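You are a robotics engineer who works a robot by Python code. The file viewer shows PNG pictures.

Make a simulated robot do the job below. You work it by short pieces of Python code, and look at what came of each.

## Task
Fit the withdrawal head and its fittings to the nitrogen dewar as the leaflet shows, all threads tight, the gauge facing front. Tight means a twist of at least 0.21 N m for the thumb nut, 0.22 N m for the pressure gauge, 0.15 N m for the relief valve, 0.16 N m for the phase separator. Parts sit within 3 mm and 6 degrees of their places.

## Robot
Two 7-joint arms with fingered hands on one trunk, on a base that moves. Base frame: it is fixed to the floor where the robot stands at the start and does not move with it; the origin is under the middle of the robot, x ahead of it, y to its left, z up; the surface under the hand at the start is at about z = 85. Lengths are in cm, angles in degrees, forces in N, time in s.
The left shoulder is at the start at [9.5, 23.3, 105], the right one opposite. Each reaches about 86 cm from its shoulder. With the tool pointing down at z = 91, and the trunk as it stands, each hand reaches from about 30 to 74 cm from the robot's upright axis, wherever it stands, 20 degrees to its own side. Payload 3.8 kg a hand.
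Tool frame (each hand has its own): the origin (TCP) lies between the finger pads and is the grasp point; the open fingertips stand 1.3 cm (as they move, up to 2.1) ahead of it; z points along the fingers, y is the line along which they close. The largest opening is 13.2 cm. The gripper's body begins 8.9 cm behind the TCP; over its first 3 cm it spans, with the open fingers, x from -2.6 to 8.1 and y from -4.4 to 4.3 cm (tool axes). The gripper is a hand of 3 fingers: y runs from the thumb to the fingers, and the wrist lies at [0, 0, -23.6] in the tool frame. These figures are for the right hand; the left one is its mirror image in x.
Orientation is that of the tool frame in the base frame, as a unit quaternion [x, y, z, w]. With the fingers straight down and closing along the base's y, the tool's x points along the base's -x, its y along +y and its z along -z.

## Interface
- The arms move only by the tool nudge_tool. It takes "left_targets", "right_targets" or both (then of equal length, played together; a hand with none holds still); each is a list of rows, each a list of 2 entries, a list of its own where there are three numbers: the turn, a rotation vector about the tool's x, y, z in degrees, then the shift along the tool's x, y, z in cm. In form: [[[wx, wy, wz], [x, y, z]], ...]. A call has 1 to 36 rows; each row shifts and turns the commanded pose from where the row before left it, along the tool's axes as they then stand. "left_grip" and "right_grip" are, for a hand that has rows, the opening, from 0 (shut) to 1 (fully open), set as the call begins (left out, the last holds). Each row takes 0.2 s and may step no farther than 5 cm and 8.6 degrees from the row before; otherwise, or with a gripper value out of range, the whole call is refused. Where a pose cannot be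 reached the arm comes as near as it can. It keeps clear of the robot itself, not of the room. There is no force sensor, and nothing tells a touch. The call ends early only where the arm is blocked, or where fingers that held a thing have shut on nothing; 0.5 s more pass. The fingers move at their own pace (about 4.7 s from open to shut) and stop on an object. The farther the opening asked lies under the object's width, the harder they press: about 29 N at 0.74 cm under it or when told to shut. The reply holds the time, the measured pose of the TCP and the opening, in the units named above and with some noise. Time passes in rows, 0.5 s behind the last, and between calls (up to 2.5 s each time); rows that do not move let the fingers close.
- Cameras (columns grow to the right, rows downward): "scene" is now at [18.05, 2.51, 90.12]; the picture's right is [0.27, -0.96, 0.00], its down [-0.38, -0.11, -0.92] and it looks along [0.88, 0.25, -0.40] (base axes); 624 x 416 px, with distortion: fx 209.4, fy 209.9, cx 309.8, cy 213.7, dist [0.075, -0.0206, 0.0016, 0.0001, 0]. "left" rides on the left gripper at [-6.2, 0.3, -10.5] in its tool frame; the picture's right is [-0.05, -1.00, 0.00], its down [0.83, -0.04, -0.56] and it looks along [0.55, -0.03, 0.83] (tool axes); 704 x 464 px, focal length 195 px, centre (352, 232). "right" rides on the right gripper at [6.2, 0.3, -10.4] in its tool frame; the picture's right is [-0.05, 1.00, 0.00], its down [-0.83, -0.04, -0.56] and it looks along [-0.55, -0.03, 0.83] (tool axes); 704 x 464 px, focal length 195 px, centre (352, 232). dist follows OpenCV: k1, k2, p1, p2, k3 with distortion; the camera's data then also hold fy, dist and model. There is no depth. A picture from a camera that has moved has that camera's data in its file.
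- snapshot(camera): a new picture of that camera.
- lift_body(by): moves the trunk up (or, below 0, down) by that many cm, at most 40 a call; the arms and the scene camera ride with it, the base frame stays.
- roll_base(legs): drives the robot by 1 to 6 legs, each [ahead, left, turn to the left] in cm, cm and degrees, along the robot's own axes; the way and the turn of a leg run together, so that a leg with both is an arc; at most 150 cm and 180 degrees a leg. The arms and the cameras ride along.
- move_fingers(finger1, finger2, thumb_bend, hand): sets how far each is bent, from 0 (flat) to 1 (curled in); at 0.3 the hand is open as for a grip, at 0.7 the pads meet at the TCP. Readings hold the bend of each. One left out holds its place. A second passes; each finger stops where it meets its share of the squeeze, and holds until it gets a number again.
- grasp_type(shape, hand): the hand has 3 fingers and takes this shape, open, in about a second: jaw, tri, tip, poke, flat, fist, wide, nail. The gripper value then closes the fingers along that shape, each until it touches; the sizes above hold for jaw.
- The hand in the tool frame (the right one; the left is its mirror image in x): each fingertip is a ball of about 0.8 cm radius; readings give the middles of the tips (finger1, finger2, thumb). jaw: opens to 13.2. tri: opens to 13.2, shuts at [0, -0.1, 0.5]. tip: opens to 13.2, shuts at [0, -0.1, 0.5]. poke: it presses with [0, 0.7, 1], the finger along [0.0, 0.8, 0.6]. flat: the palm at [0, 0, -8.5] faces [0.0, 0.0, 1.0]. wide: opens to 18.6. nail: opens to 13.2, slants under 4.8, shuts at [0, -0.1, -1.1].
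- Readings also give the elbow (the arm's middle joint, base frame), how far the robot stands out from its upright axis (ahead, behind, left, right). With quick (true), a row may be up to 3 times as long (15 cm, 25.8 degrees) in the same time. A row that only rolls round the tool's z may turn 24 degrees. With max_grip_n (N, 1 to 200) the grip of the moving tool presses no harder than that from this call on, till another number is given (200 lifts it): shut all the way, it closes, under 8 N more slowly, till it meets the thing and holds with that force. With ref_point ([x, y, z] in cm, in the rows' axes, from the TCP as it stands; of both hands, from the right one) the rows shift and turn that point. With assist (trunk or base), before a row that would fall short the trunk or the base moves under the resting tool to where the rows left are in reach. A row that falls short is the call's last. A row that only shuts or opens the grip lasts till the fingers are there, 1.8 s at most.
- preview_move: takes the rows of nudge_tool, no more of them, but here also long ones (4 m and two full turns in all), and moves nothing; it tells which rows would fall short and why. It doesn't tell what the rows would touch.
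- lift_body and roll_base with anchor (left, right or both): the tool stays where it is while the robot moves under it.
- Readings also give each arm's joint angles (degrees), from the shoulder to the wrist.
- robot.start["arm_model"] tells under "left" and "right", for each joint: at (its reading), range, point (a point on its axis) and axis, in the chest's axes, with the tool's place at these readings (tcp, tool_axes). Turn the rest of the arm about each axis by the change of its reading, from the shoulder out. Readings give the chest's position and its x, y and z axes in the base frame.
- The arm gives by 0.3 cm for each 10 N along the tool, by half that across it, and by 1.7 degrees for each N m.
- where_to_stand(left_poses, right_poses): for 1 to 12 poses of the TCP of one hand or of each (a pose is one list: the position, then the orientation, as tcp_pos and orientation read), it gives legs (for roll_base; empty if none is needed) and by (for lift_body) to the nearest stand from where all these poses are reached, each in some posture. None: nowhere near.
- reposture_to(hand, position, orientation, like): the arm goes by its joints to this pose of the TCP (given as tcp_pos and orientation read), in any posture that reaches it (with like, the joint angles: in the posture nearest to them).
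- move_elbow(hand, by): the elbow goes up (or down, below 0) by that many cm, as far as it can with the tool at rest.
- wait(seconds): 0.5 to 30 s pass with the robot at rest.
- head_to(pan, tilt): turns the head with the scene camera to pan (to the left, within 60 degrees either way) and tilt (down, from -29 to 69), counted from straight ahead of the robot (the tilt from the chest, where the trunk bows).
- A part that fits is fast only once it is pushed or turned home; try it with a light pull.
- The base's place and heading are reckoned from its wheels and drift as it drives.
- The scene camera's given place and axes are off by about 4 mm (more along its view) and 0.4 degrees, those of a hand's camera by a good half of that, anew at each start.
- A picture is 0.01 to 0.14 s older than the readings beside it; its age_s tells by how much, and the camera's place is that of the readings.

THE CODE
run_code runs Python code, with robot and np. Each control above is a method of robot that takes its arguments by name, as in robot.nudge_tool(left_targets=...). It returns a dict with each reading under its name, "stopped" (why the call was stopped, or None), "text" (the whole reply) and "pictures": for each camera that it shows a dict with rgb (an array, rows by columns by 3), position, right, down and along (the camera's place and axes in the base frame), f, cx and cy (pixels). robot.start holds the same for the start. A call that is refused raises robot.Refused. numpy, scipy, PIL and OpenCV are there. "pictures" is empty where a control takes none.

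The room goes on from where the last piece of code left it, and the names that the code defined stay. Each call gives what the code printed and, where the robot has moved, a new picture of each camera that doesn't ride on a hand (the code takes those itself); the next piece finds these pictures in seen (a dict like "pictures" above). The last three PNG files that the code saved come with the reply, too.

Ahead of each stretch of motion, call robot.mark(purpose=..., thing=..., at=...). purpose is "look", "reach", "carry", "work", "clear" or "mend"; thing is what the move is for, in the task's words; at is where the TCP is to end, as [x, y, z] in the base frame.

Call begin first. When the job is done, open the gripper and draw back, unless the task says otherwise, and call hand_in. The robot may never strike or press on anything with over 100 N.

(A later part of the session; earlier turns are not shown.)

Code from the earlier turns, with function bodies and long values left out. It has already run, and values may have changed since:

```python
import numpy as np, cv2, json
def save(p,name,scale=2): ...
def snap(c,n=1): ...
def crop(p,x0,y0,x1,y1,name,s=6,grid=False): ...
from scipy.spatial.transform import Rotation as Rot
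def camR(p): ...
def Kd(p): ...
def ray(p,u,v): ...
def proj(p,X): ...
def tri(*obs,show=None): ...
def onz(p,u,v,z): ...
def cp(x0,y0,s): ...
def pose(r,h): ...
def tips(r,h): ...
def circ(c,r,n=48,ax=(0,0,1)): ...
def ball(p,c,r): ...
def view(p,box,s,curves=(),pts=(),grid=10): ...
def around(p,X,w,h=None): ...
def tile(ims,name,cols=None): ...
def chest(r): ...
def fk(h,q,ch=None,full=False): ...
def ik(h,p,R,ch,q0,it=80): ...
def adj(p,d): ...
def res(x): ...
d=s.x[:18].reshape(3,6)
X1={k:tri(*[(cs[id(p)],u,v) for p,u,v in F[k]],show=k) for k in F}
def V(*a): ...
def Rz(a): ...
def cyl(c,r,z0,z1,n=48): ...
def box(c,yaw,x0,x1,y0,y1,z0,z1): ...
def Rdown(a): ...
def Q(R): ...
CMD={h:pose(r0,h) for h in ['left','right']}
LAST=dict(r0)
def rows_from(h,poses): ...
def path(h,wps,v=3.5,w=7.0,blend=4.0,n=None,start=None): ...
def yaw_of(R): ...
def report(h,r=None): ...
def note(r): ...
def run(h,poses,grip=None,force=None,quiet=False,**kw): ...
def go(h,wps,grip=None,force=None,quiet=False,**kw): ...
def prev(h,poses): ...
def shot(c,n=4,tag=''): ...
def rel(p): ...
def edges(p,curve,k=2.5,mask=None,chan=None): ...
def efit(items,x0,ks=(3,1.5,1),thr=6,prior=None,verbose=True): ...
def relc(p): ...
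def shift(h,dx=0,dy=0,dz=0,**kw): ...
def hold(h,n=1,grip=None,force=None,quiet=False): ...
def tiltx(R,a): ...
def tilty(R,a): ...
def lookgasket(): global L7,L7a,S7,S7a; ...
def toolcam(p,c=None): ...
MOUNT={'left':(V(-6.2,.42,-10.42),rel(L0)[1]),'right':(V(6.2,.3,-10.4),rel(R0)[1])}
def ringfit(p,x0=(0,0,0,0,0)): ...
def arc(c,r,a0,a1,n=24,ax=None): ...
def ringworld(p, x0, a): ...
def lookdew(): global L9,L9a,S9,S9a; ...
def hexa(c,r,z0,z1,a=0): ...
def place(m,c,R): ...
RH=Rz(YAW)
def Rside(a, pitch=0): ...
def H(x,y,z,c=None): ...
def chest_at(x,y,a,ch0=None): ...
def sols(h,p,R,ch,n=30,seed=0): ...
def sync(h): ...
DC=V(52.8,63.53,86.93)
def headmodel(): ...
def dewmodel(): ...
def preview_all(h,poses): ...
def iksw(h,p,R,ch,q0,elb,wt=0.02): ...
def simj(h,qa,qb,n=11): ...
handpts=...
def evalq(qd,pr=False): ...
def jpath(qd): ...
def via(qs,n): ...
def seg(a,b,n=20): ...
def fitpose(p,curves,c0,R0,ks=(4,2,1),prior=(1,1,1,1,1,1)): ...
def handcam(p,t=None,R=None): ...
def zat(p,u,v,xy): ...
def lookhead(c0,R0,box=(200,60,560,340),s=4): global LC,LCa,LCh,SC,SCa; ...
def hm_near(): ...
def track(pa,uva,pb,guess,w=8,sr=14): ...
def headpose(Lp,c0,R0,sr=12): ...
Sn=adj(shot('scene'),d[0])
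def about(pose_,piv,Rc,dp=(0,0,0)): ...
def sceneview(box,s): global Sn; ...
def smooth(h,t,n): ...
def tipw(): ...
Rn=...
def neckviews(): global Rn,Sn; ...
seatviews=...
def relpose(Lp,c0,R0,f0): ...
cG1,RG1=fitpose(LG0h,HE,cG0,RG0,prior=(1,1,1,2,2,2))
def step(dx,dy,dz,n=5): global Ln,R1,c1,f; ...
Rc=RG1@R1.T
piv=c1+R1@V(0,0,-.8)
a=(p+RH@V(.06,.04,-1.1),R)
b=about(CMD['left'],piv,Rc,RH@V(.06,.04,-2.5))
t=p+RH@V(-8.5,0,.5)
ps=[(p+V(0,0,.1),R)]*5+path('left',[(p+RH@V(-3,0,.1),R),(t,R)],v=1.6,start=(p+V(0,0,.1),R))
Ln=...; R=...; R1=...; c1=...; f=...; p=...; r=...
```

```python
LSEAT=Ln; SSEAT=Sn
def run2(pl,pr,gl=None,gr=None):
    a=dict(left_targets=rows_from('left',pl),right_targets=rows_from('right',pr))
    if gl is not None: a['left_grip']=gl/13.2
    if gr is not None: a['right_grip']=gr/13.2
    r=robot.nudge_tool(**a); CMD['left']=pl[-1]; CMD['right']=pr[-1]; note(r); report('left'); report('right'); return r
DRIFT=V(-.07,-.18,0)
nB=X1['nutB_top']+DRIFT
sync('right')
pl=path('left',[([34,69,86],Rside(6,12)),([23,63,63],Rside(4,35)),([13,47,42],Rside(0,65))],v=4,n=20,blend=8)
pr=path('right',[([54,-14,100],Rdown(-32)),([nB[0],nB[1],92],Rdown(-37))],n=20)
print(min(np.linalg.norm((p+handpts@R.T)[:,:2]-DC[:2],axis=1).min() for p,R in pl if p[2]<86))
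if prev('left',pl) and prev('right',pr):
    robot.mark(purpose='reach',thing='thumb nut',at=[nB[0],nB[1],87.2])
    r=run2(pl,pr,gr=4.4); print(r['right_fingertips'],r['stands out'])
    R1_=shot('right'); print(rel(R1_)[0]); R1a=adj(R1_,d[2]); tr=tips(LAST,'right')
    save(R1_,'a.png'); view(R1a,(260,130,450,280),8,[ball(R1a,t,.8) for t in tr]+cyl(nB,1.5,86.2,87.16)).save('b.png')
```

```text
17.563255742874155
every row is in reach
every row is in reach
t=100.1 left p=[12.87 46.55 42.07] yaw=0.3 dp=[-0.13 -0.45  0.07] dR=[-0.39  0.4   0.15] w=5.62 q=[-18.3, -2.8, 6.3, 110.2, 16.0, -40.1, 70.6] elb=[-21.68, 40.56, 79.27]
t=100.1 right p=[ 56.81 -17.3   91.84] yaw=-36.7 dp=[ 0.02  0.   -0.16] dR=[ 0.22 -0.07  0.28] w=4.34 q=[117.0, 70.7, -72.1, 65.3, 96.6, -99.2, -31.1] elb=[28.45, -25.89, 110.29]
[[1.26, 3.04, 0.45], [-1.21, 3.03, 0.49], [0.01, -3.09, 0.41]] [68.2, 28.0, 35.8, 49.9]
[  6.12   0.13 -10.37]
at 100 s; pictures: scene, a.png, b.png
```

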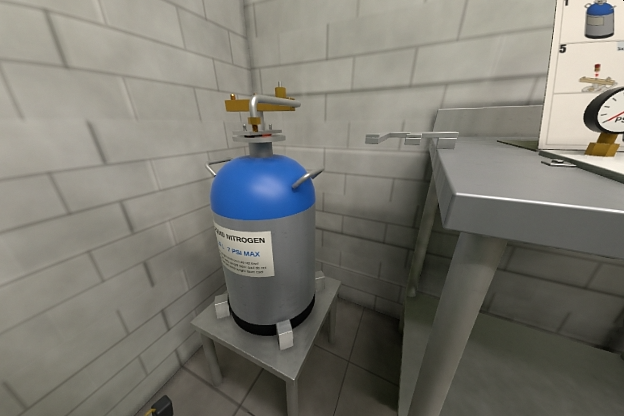

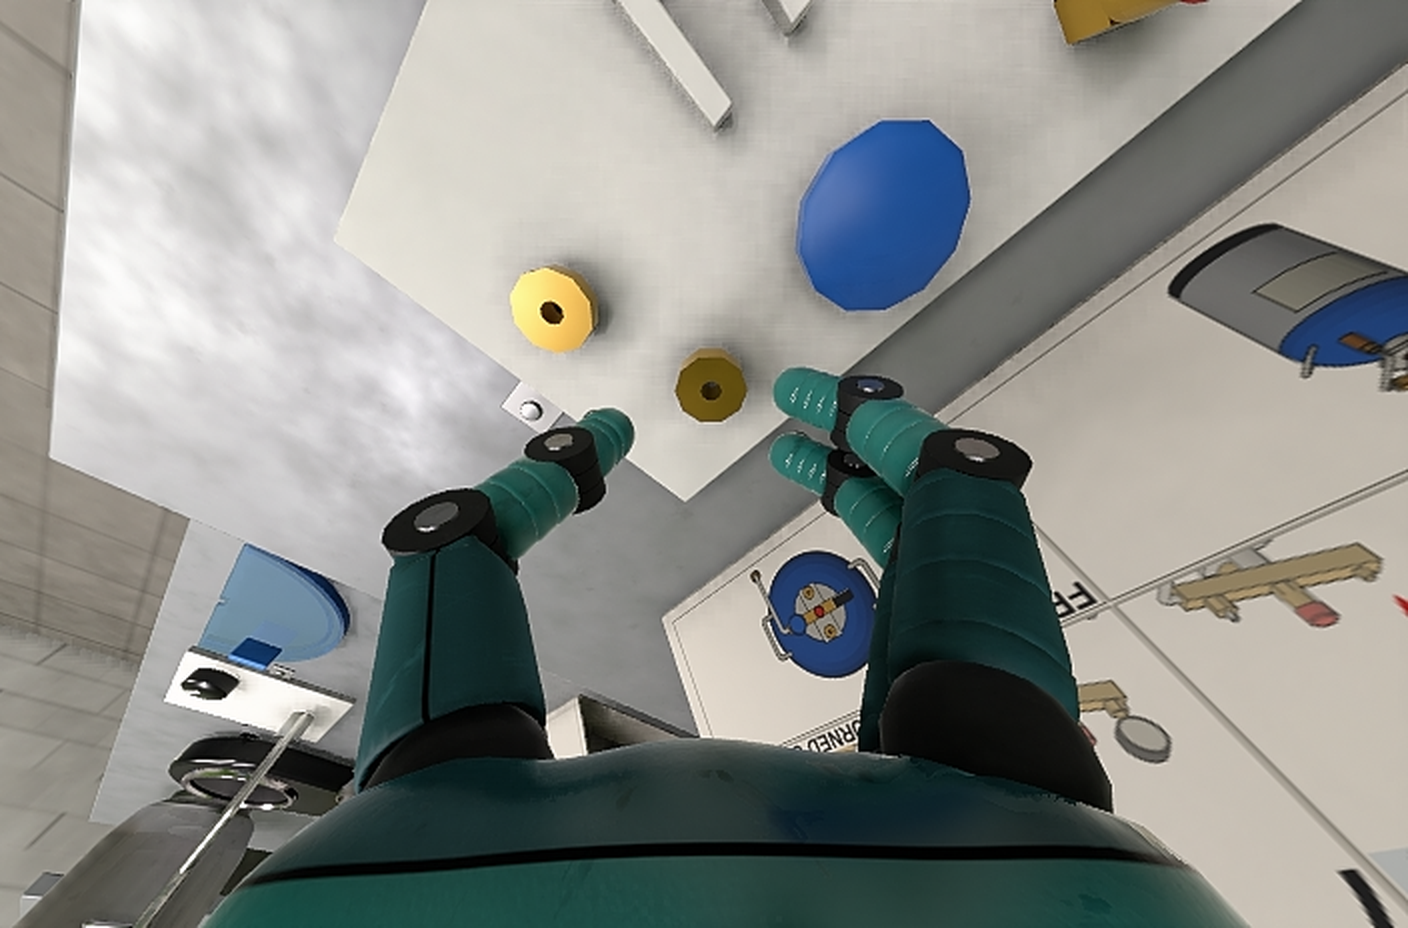

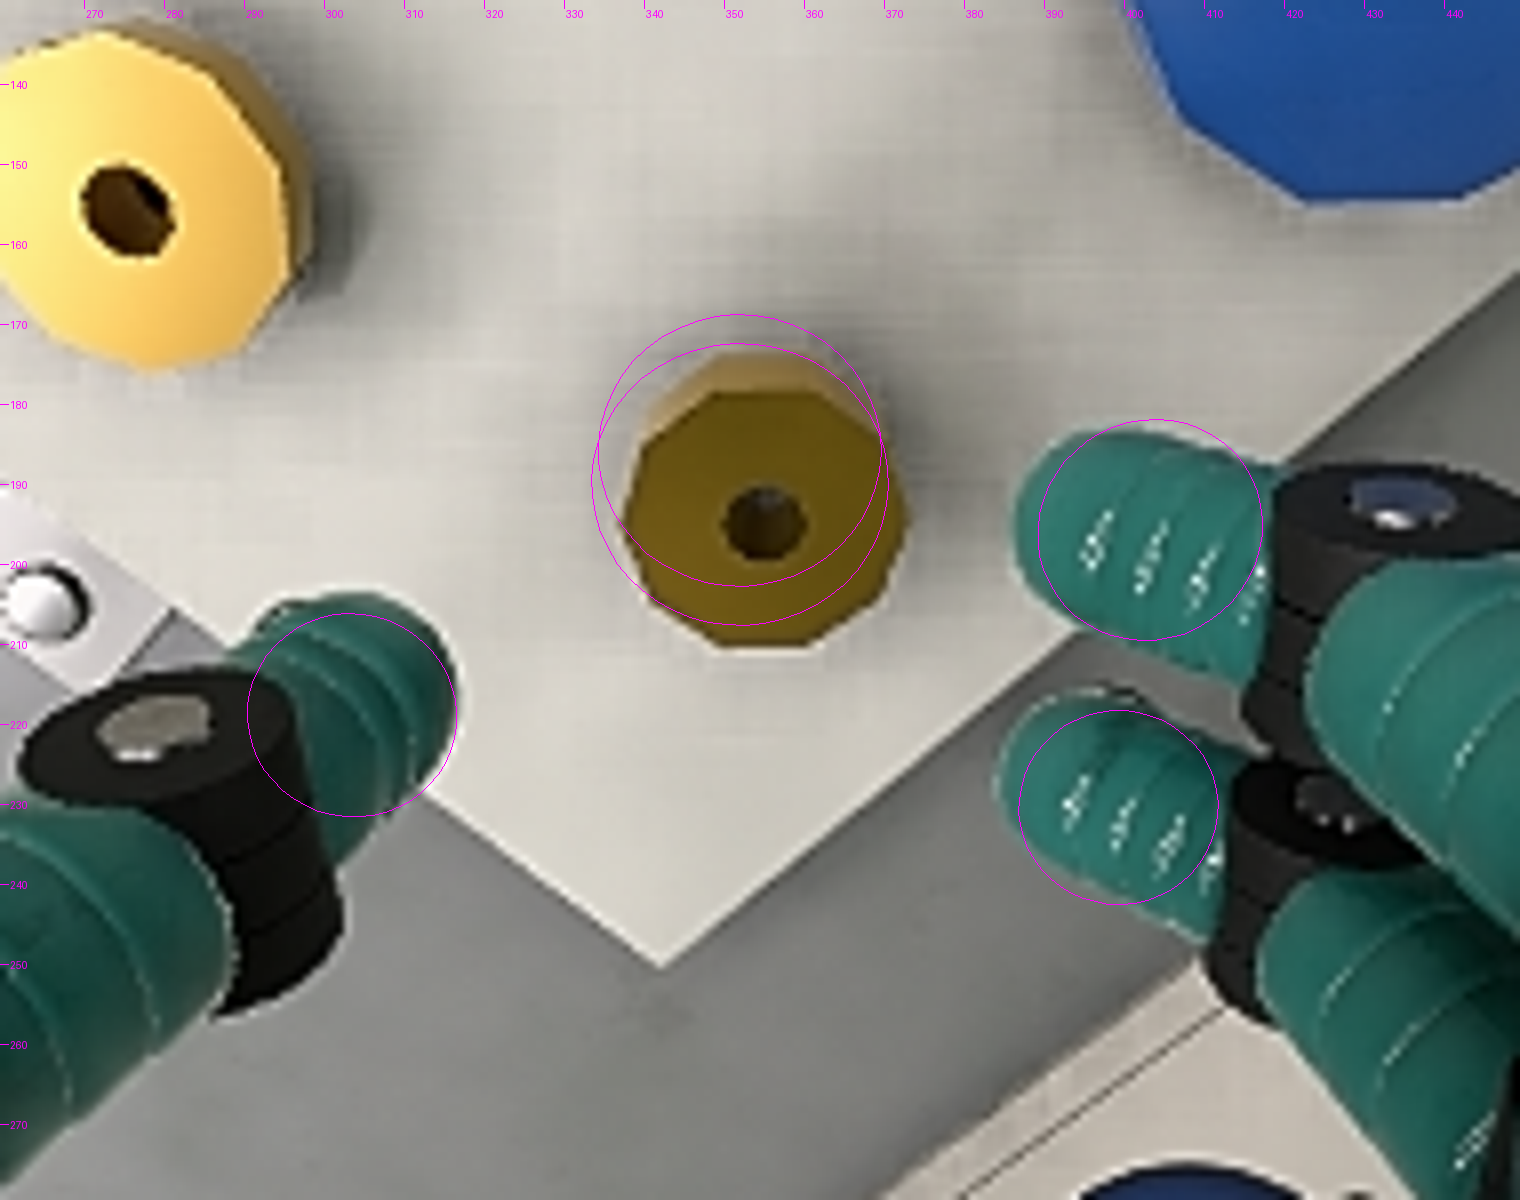

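```python
Rt=camR(R1_)@MOUNT['right'][1].T; t=pose(LAST,'right')[0]
MR_raw=MOUNT['right'][1]
MFIX={'left':(MOUNT['left'][0],MOUNT['left'][1])}
Rm=Rt.T@camR(R1a); pm=Rt.T@(R1a['position']-t)+V(0,.07,0)-0.35*Rm[:,2]; MFIX['right']=(pm,Rm); print(pm)
def handcam(p,t=None):
    c=p['cam']; t=p['cmd'][c][0] if t is None else t; R=camR(p)@MOUNT[c][1].T
    q=dict(p); q['position']=t+R@MFIX[c][0]; q['right'],q['down'],q['along']=(R@MFIX[c][1]).T; q['Rt']=R; return q
def toolcam(p):
    q=dict(p); q['position']=MFIX[p['cam']][0]; q['right'],q['down'],q['along']=MFIX[p['cam']][1].T; return q
ph=handcam(R1_); zt=87.16+.16
nb=onz(ph,355.1,195,zt); nf=onz(ph,275.4,155.8,zt); print(nb,nf,np.linalg.norm(nb-nf),np.linalg.norm(X1['nutB_top']-X1['nutF_top']))
print('tray',onz(ph,342,250.4,zt-1.6),onz(ph,167,119,zt-1.6),'leaflet',onz(ph,331,309,85.1),onz(ph,700,35,85.1))
print('nut dia',np.linalg.norm(onz(ph,337,194.8,zt)-onz(ph,373.3,195,zt)))
r=go('right',[([nb[0],nb[1],89.5],None),([nb[0],nb[1],87.45],None)],v=1.2,blend=1)
R2_=shot('right'); ph=handcam(R2_); view(ph,(260,140,450,290),8,cyl(nb,1.45,zt-1,zt)).save('b.png'); view(R1_,(370,265,450,345),12).save('a.png')
```

```text
[  6.27   0.32 -10.58]
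[ 57.2  -17.23  87.32] [ 50.99 -19.84  87.32] 6.739007968319824 6.627462635966582
tray [ 61.92 -22.89  85.72] [ 44.07 -24.65  85.72] leaflet [ 69.56 -31.72  85.1 ] [63.59  6.36 85.1 ]
nut dia 3.0323280745643926
t=101.7 right p=[ 57.16 -17.24  87.43] yaw=-37.2 dp=[-0.04 -0.01 -0.02] dR=[ 0.11 -0.04 -0.2 ] w=4.34 q=[113.2, 70.0, -74.0, 66.3, 96.5, -93.6, -30.2] elb=[28.67, -25.72, 108.43]
at 102 s; pictures: scene, b.png, a.png
```

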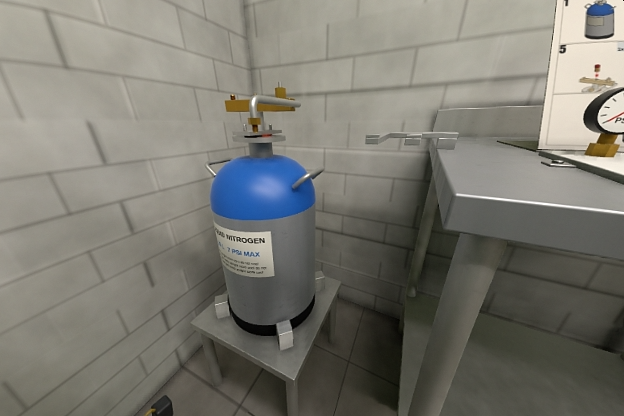

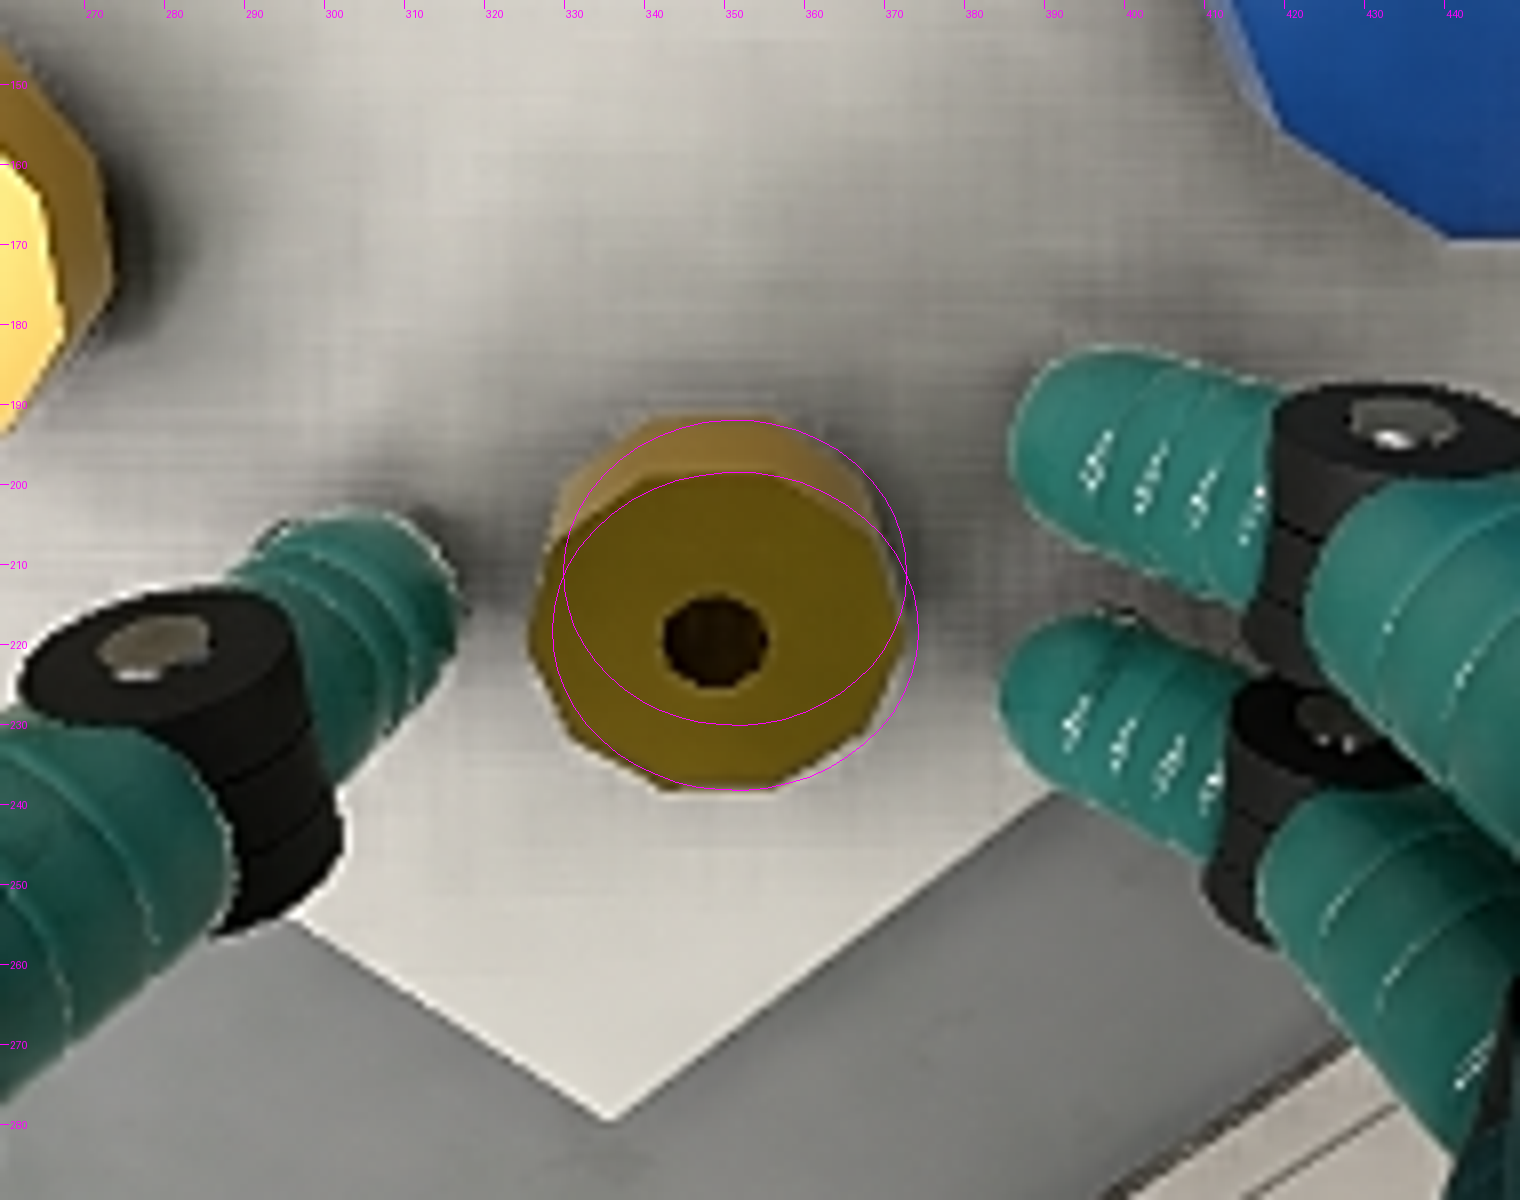

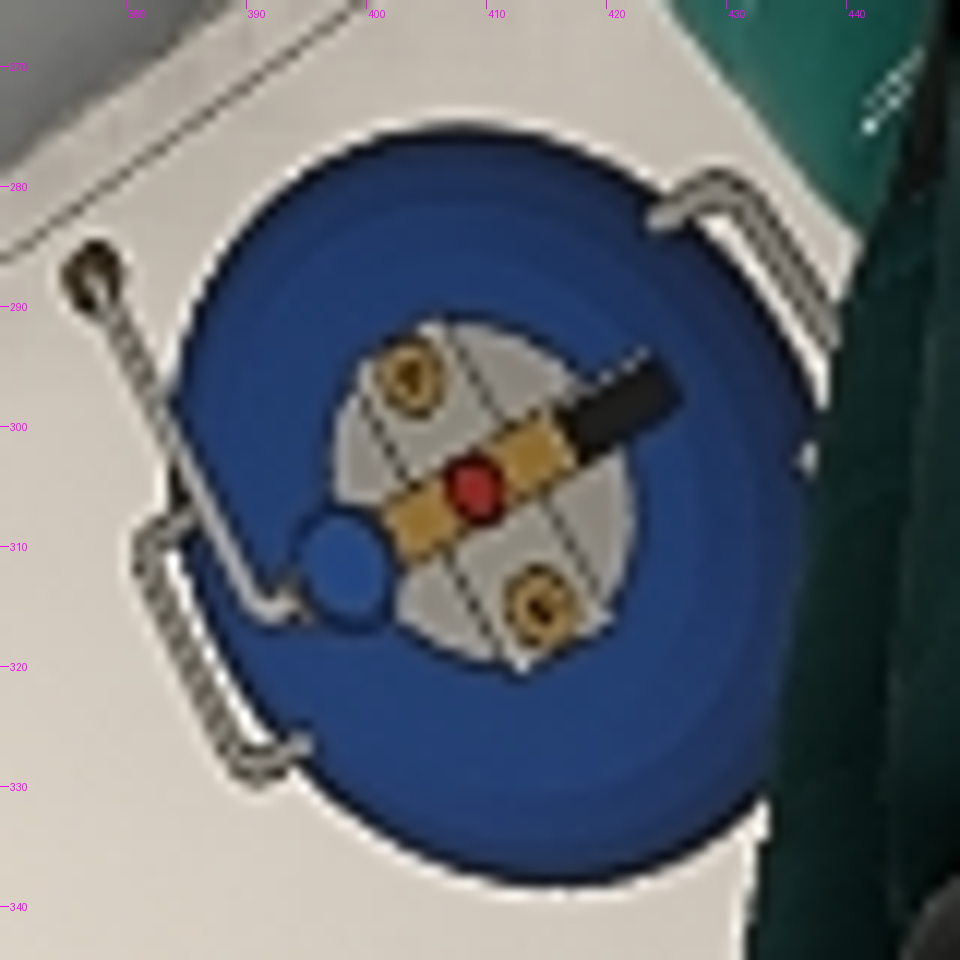

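```python
p,R=CMD['right']; t=p+R@V(0,-.24,0)
r=run('right',[(t,R)]*5,grip=0,force=15); print(r['right_fingertips'])
R3_=shot('right')
robot.mark(purpose='carry',thing='thumb nut',at=[47.8,63,90.2])
r=shift('right',dz=4,v=1.2); print(r['right_fingertips'])
R4_=shot('right'); tile([view(q,(290,170,420,265),6) for q in (R3_,R4_)],'b.png')
```

```text
t=103.1 right p=[ 57.06 -17.44  87.52] yaw=-37.2 dp=[ 0.01 -0.02  0.07] dR=[ 0.11 -0.04 -0.2 ] w=2.07 q=[113.1, 70.5, -73.9, 66.7, 96.6, -93.7, -30.3] elb=[28.66, -25.99, 108.62]
[[1.23, 1.7, 0.48], [-1.14, 1.94, 0.43], [0.04, -2.04, 0.35]]
t=104.5 right p=[ 57.15 -17.4   91.42] yaw=-37.2 dp=[ 0.1   0.02 -0.03] dR=[ 0.22 -0.07 -0.2 ] w=2.08 q=[116.7, 70.2, -72.5, 64.5, 96.5, -98.5, -31.1] elb=[28.64, -25.42, 110.32]
[[1.23, 1.7, 0.48], [-1.14, 1.94, 0.43], [-0.03, -1.95, 0.43]]
at 105 s; pictures: scene, b.png
```

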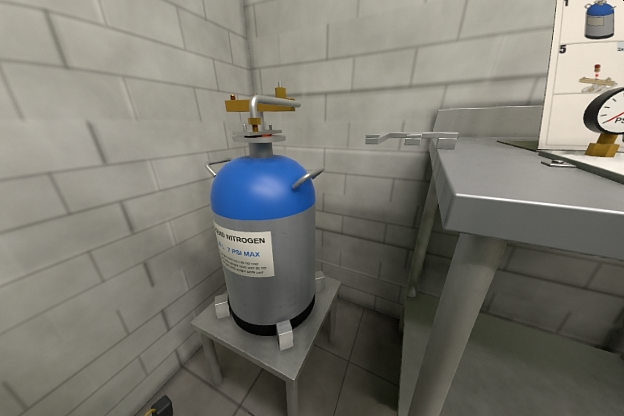

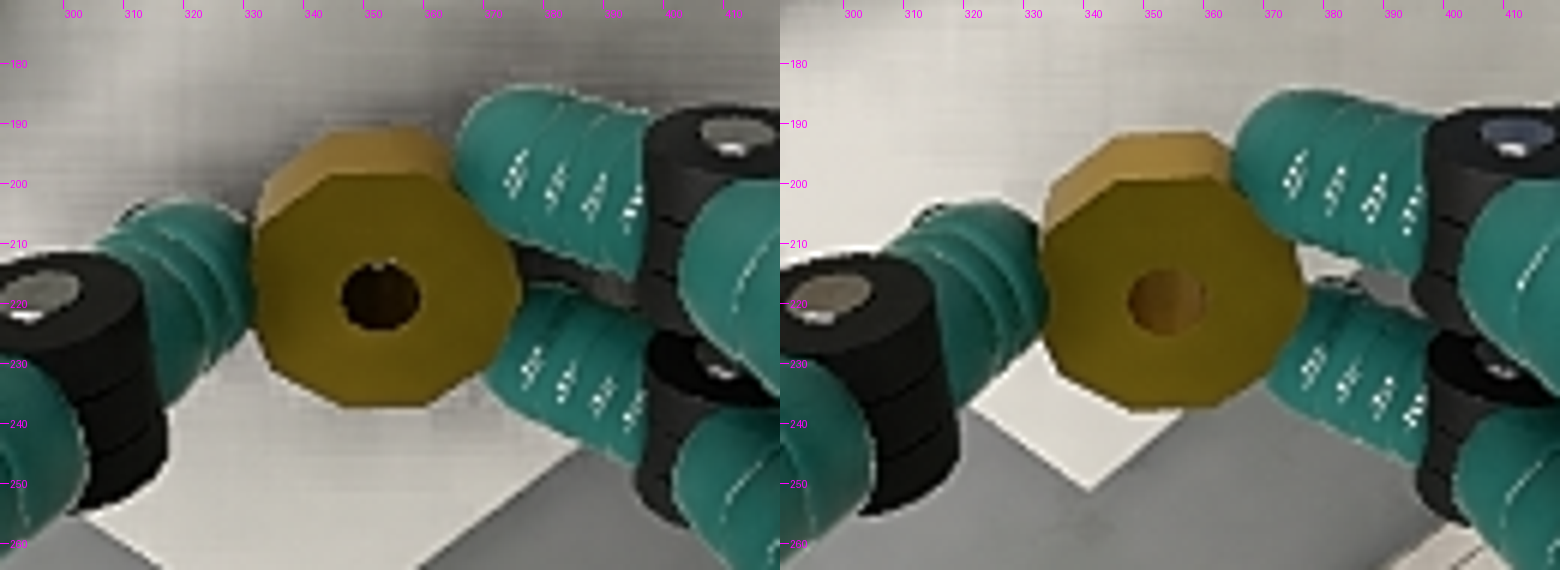

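```python
go('right',[([54,-15,100],Rdown(-34)),([42.5,8,103],Rdown(-19))])
r=robot.roll_base(legs=[[13.0,24.5,25]]); note(r); print(r['text'])
r=robot.head_to(pan=-12,tilt=5); note(r)
sync('right'); sync('left')
S5=shot('scene'); R5=shot('right'); S5a=adj(S5,d[0]); print(S5['position'],S5['along'])
save(S5,'a.png'); save(R5,'b.png')
```

```text
t=107.4 right p=[ 42.36   8.03 102.8 ] yaw=-19.0 dp=[-0.14  0.03 -0.2 ] dR=[ 0.25  0.08 -0.  ] w=2.07 q=[136.3, 58.6, -70.5, 94.8, 113.6, -104.7, 0.2] elb=[30.72, -18.23, 117.87]
t: 111.0
left_tcp_pos: [5.57, 77.47, 42.07]
left_orientation: [-0.216, 0.953, 0.045, 0.209]
left_gripper_width: 5.62
left_shape: jaw
left_bend: [0.53, 0.53, 0.53]
left_fingertips: [[-1.25, 3.58, 0.52], [1.13, 3.58, 0.51], [-0.05, -3.7, 0.39]]
left_joint angles: [-18.7, 0.7, 3.6, 110.4, 14.2, -39.3, 76.0]
left_elbow: [-23.89, 58.74, 79.6]
right_tcp_pos: [48.94, 55.29, 102.91]
right_orientation: [-0.056, 0.998, 0.002, -0.002]
right_gripper_width: 2.07
right_shape: jaw
right_bend: [0.65, 0.63, 0.64]
right_fingertips: [[1.23, 1.7, 0.48], [-1.14, 1.94, 0.43], [-0.03, -1.95, 0.43]]
right_joint angles: [136.2, 58.6, -70.5, 94.8, 113.6, -104.6, 0.1]
right_elbow: [49.61, 26.51, 117.6]
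trunk travel left (down, up): [-34.1, 14.1]
robot x, y, heading: [1.13, 43.15, 25.4]
stands out: [53.0, 28.0, 35.9, 42.5]
chest position: [5.43, 45.4, 104.01]
chest axes: [[0.7831, 0.3742, -0.4968], [-0.431, 0.9024, 0.0004], [0.4484, 0.2138, 0.8679]]
head pan, tilt: [32.0, 23.4]
[18.28 49.36 93.15] [ 0.97  0.23 -0.09]
at 113 s; pictures: scene, a.png, b.png
```

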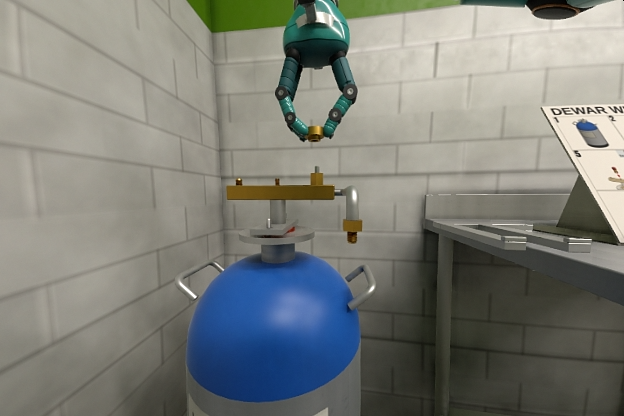

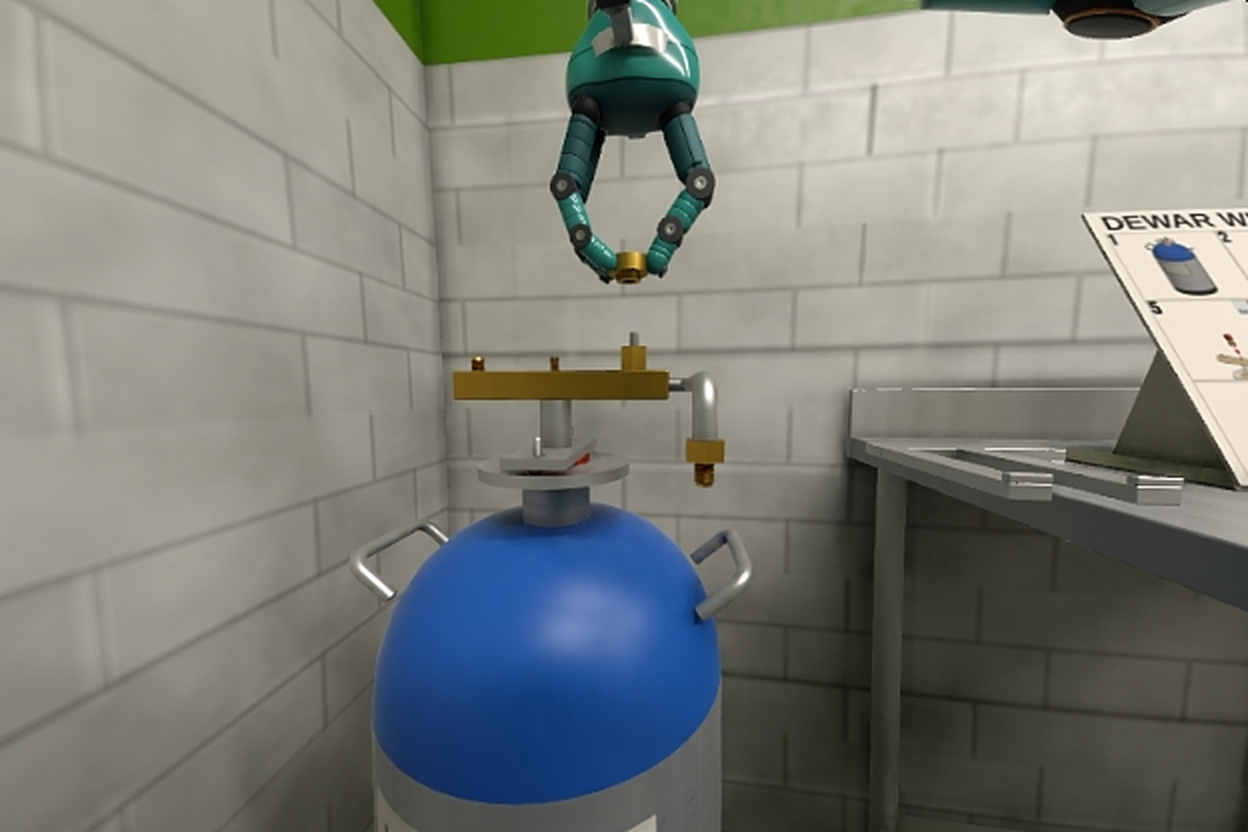

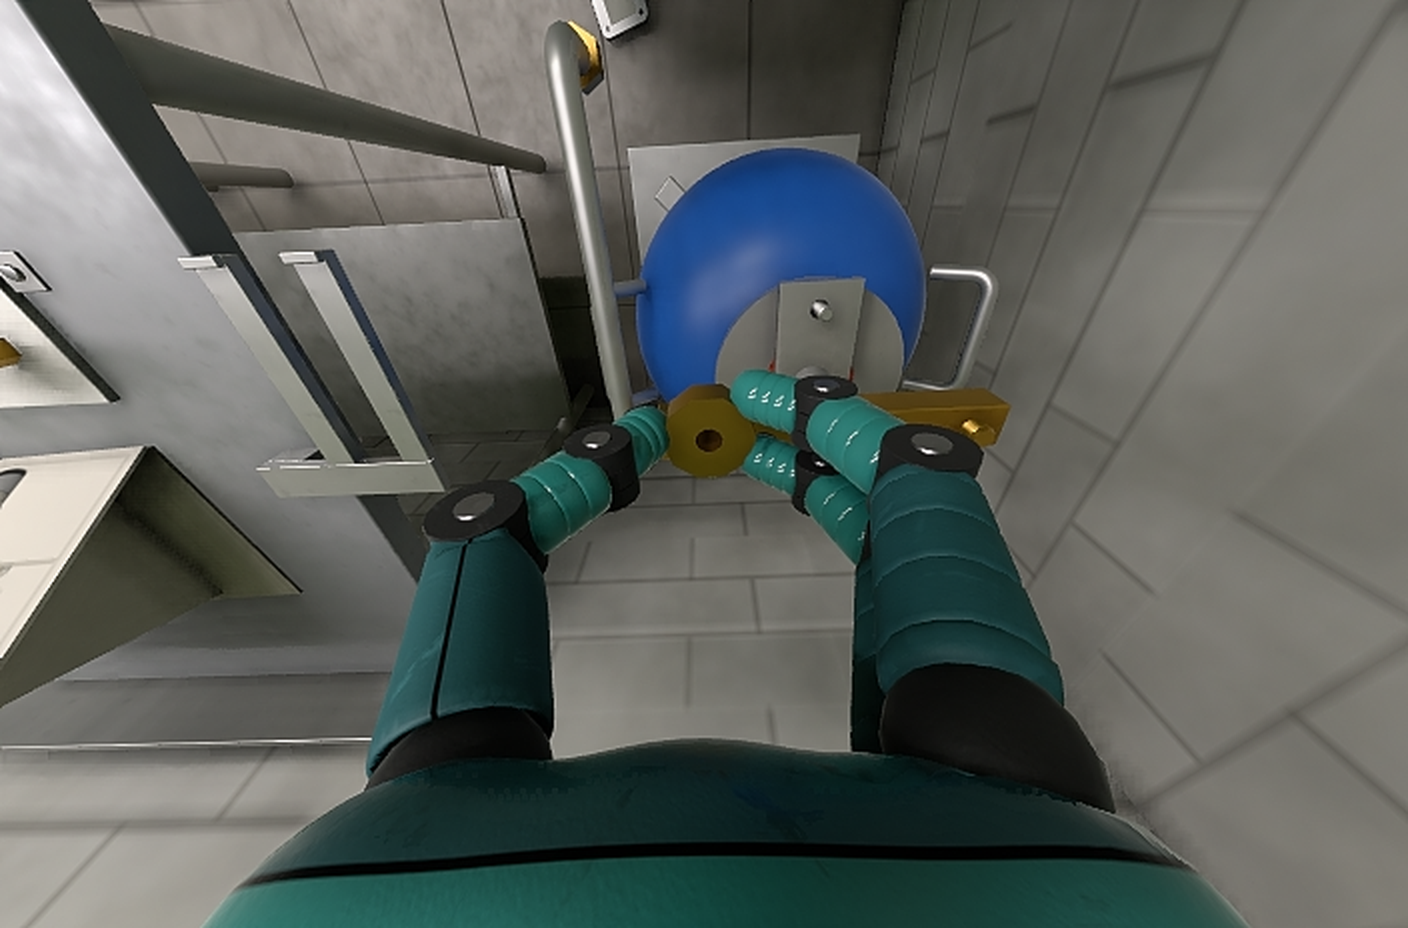

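```python
R5h=handcam(R5)
fl=efit([(R5h,lambda x:arc(x,6.584,95,280,60))],[52.9,63.5,87.1],ks=(7,3,1),thr=4)
PE=[seg((-6.6,2.2,0),(-6.6,-2.2,0),16),seg((-6.3,2.5,0),(-1.5,2.5,0),20),seg((-6.3,-2.5,0),(-1.5,-2.5,0),20),seg((-1.15,8,4.25),(-1.15,3,4.25)),seg((-14,-11.9+.52,5.45),(-2,-11.9+.52,5.45)),seg((-14,-11.9-.52,5.45),(-2,-11.9-.52,5.45))]
HD,RHD=fitpose(R5h,PE,fl+V(0,0,1.28),Rz(6.3),prior=(.3,.3,.1,.1,.1,1)); print(HD,np.degrees(Rot.from_matrix(RHD).as_rotvec()))
def headmodel():
    o=(0,0)
    m=box(o,0,-1.15,1.15,-9.95,8.55,4.25,6.7)+box(o,0,-6.6,6.6,-2.5,2.5,-.8,0)+cyl(o,1.38,0,4.25)+cyl((5,0),.39,0,1.35)+cyl((-5,0),.39,0,1.35)
    m+=cyl(o,.33,6.7,7.9)+cyl((0,7),.53,6.7,7.9)+cyl((0,-7),.35,8.7,9.95)+hexa((0,-7),1.15,6.7,8.7)+cyl(o,6.584,-2.25,-1.28)
    m+=cyl((-16.15,-11.9),.45,.45,1.7)+hexa((-16.15,-11.9),1.0,1.7,2.7)
    return m
view(R5h,(260,0,520,240),5,place(headmodel(),HD,RHD)).save('a.png'); view(S5a,(215,110,375,255),8,place(headmodel(),HD,RHD)).save('b.png')
```

```text
fit [52.63, 63.074, 87.142] med 0.1 [47]
fit [0.052, 0.062, -0.438, 0.03, -0.001, -0.12] med 0.21 [14, 20, 20, 18, 18, 16]
[52.68 63.14 87.98] [ 0.03 -0.    6.18]
at 113 s; pictures: a.png, b.png
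```

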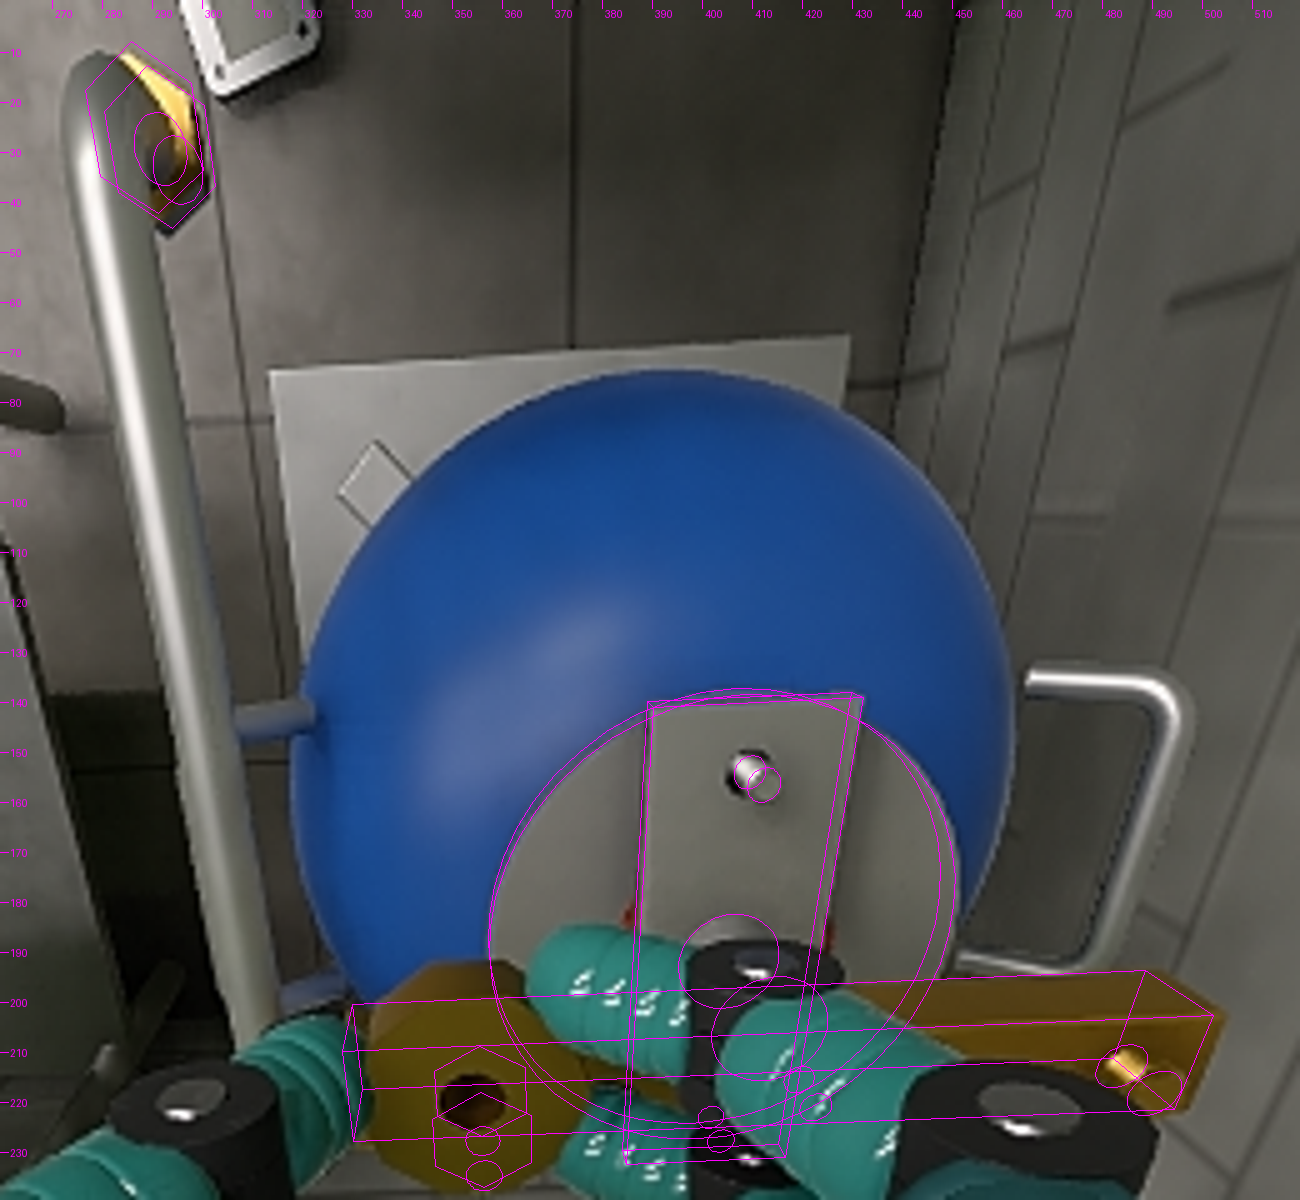

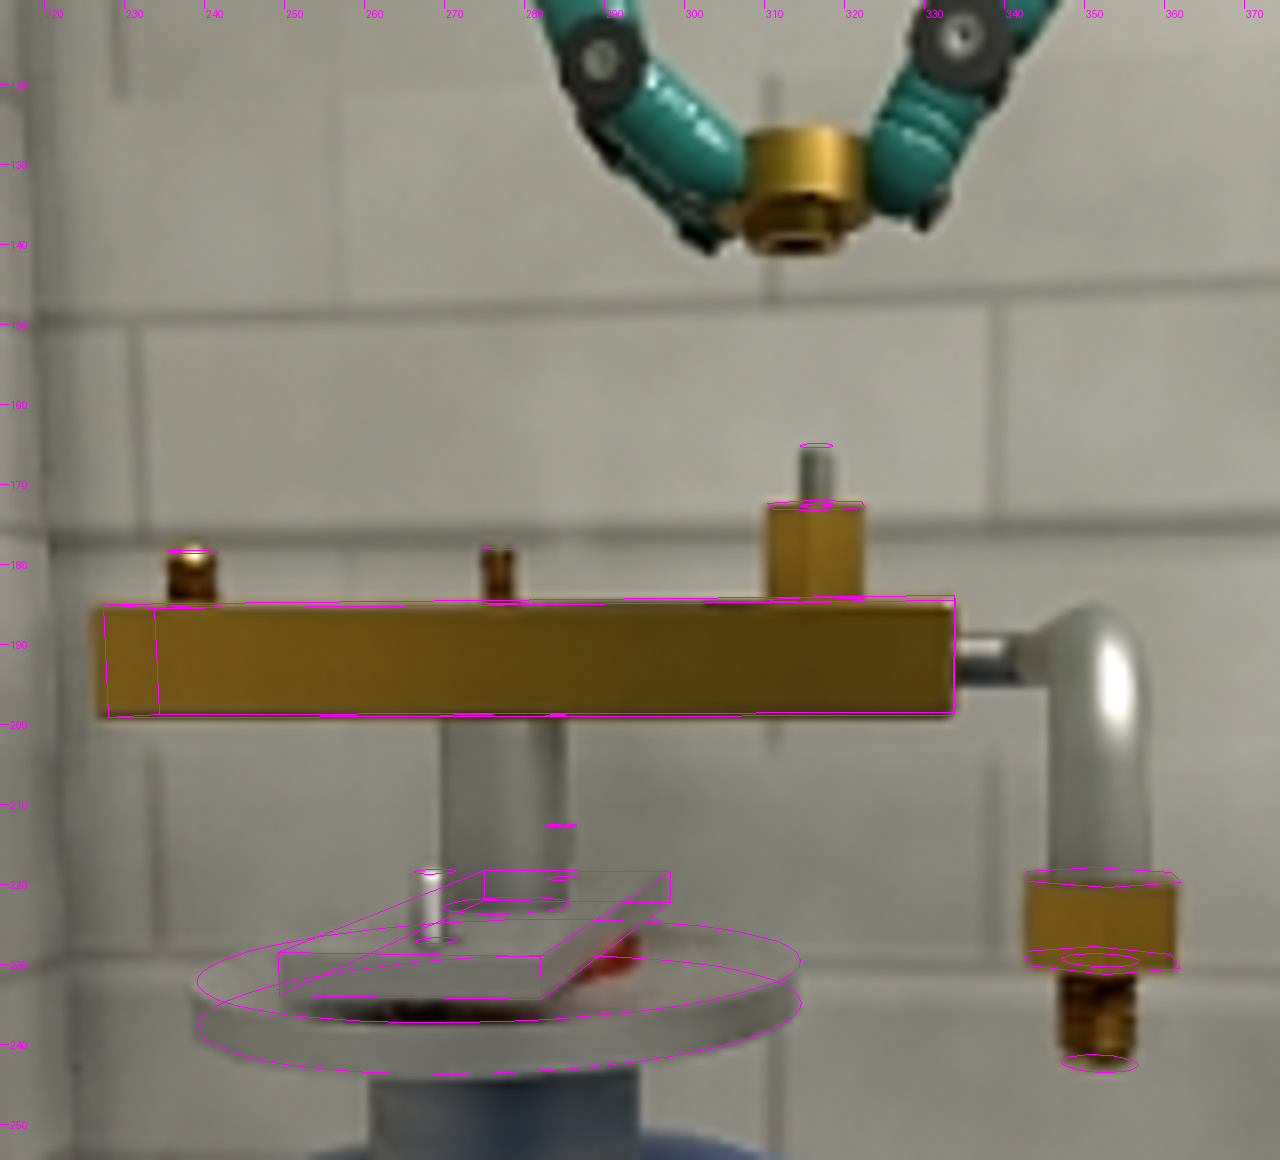

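```python
YAW=6.2; RH=Rz(YAW); HD=V(52.68,63.14,88.0)
def H(x,y,z,c=None): return (HD if c is None else c)+RH@V(x,y,z)
def dark(p,uv,w=9,chan=(1,1,0)):
    """centroid of a dark hole near uv"""
    for _ in range(3):
        u,v=int(round(uv[0])),int(round(uv[1])); a=p['rgb'][v-w:v+w+1,u-w:u+w+1].astype(float)@np.array(chan,float)
        yy,xx=np.mgrid[-w:w+1,-w:w+1]; rr=np.hypot(xx,yy); bg=np.median(a[(rr>w-1.5)&(rr<=w)]); fg=np.median(a[rr<2.5]); m=np.clip((bg-a)/(bg-fg),0,1)*(rr<=w); m[m<.2]=0
        uv=(u+(m*xx).sum()/m.sum(),v+(m*yy).sum()/m.sum())
    return np.array(uv)
def poly(c,r,k,a,n=6,ax=(0,0)):
    t=np.radians(a+np.arange(k+1)*360/k); P=np.c_[r*np.cos(t),r*np.sin(t),0*t]; P[:,2]=-(P[:,0]*ax[0]+P[:,1]*ax[1])
    return [np.array(c)+np.linspace(P[i]*.85+P[i+1]*.15,P[i]*.15+P[i+1]*.85,n) for i in range(k)]
print(dark(R5,(354,219.5)), onz(toolcam(R5),*dark(R5,(354,219.5)),0.13))
nut_t=onz(toolcam(R5),*dark(R5,(354,219.5)),0.13)
Rg=Rdown(YAW+18); t=H(-5,0,1.4+3.0)-Rg@(nut_t+V(0,0,1.6))
r=go('right',[(t+V(-.6,-1,7),Rg),(t,Rg)],v=2.0,blend=3)
def look(boxh=(270,120,440,280),sh=7,boxs=(225,175,325,245),ss=12,curves=True):
    global Rn,Sn,Rnh,Sna
    Rn=shot('right'); Sn=shot('scene'); Rnh=handcam(Rn); Sna=adj(Sn,d[0]); m=place(headmodel(),HD,RH) if curves else []
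    view(Rnh,boxh,sh,m).save('a.png'); view(Sna,boxs,ss).save('b.png')
look()
```

```text
[353.74 219.69] [-0.01  0.15  0.13]
t=114.7 right p=[47.63 62.62 94.11] yaw=23.7 dp=[-0.13  0.16 -0.02] dR=[ 0.09  0.14 -0.55] w=2.07 q=[129.1, 46.7, -73.1, 91.6, 104.7, -96.9, -13.3] elb=[50.34, 33.05, 113.58]
at 115 s; pictures: scene, a.png, b.png
```

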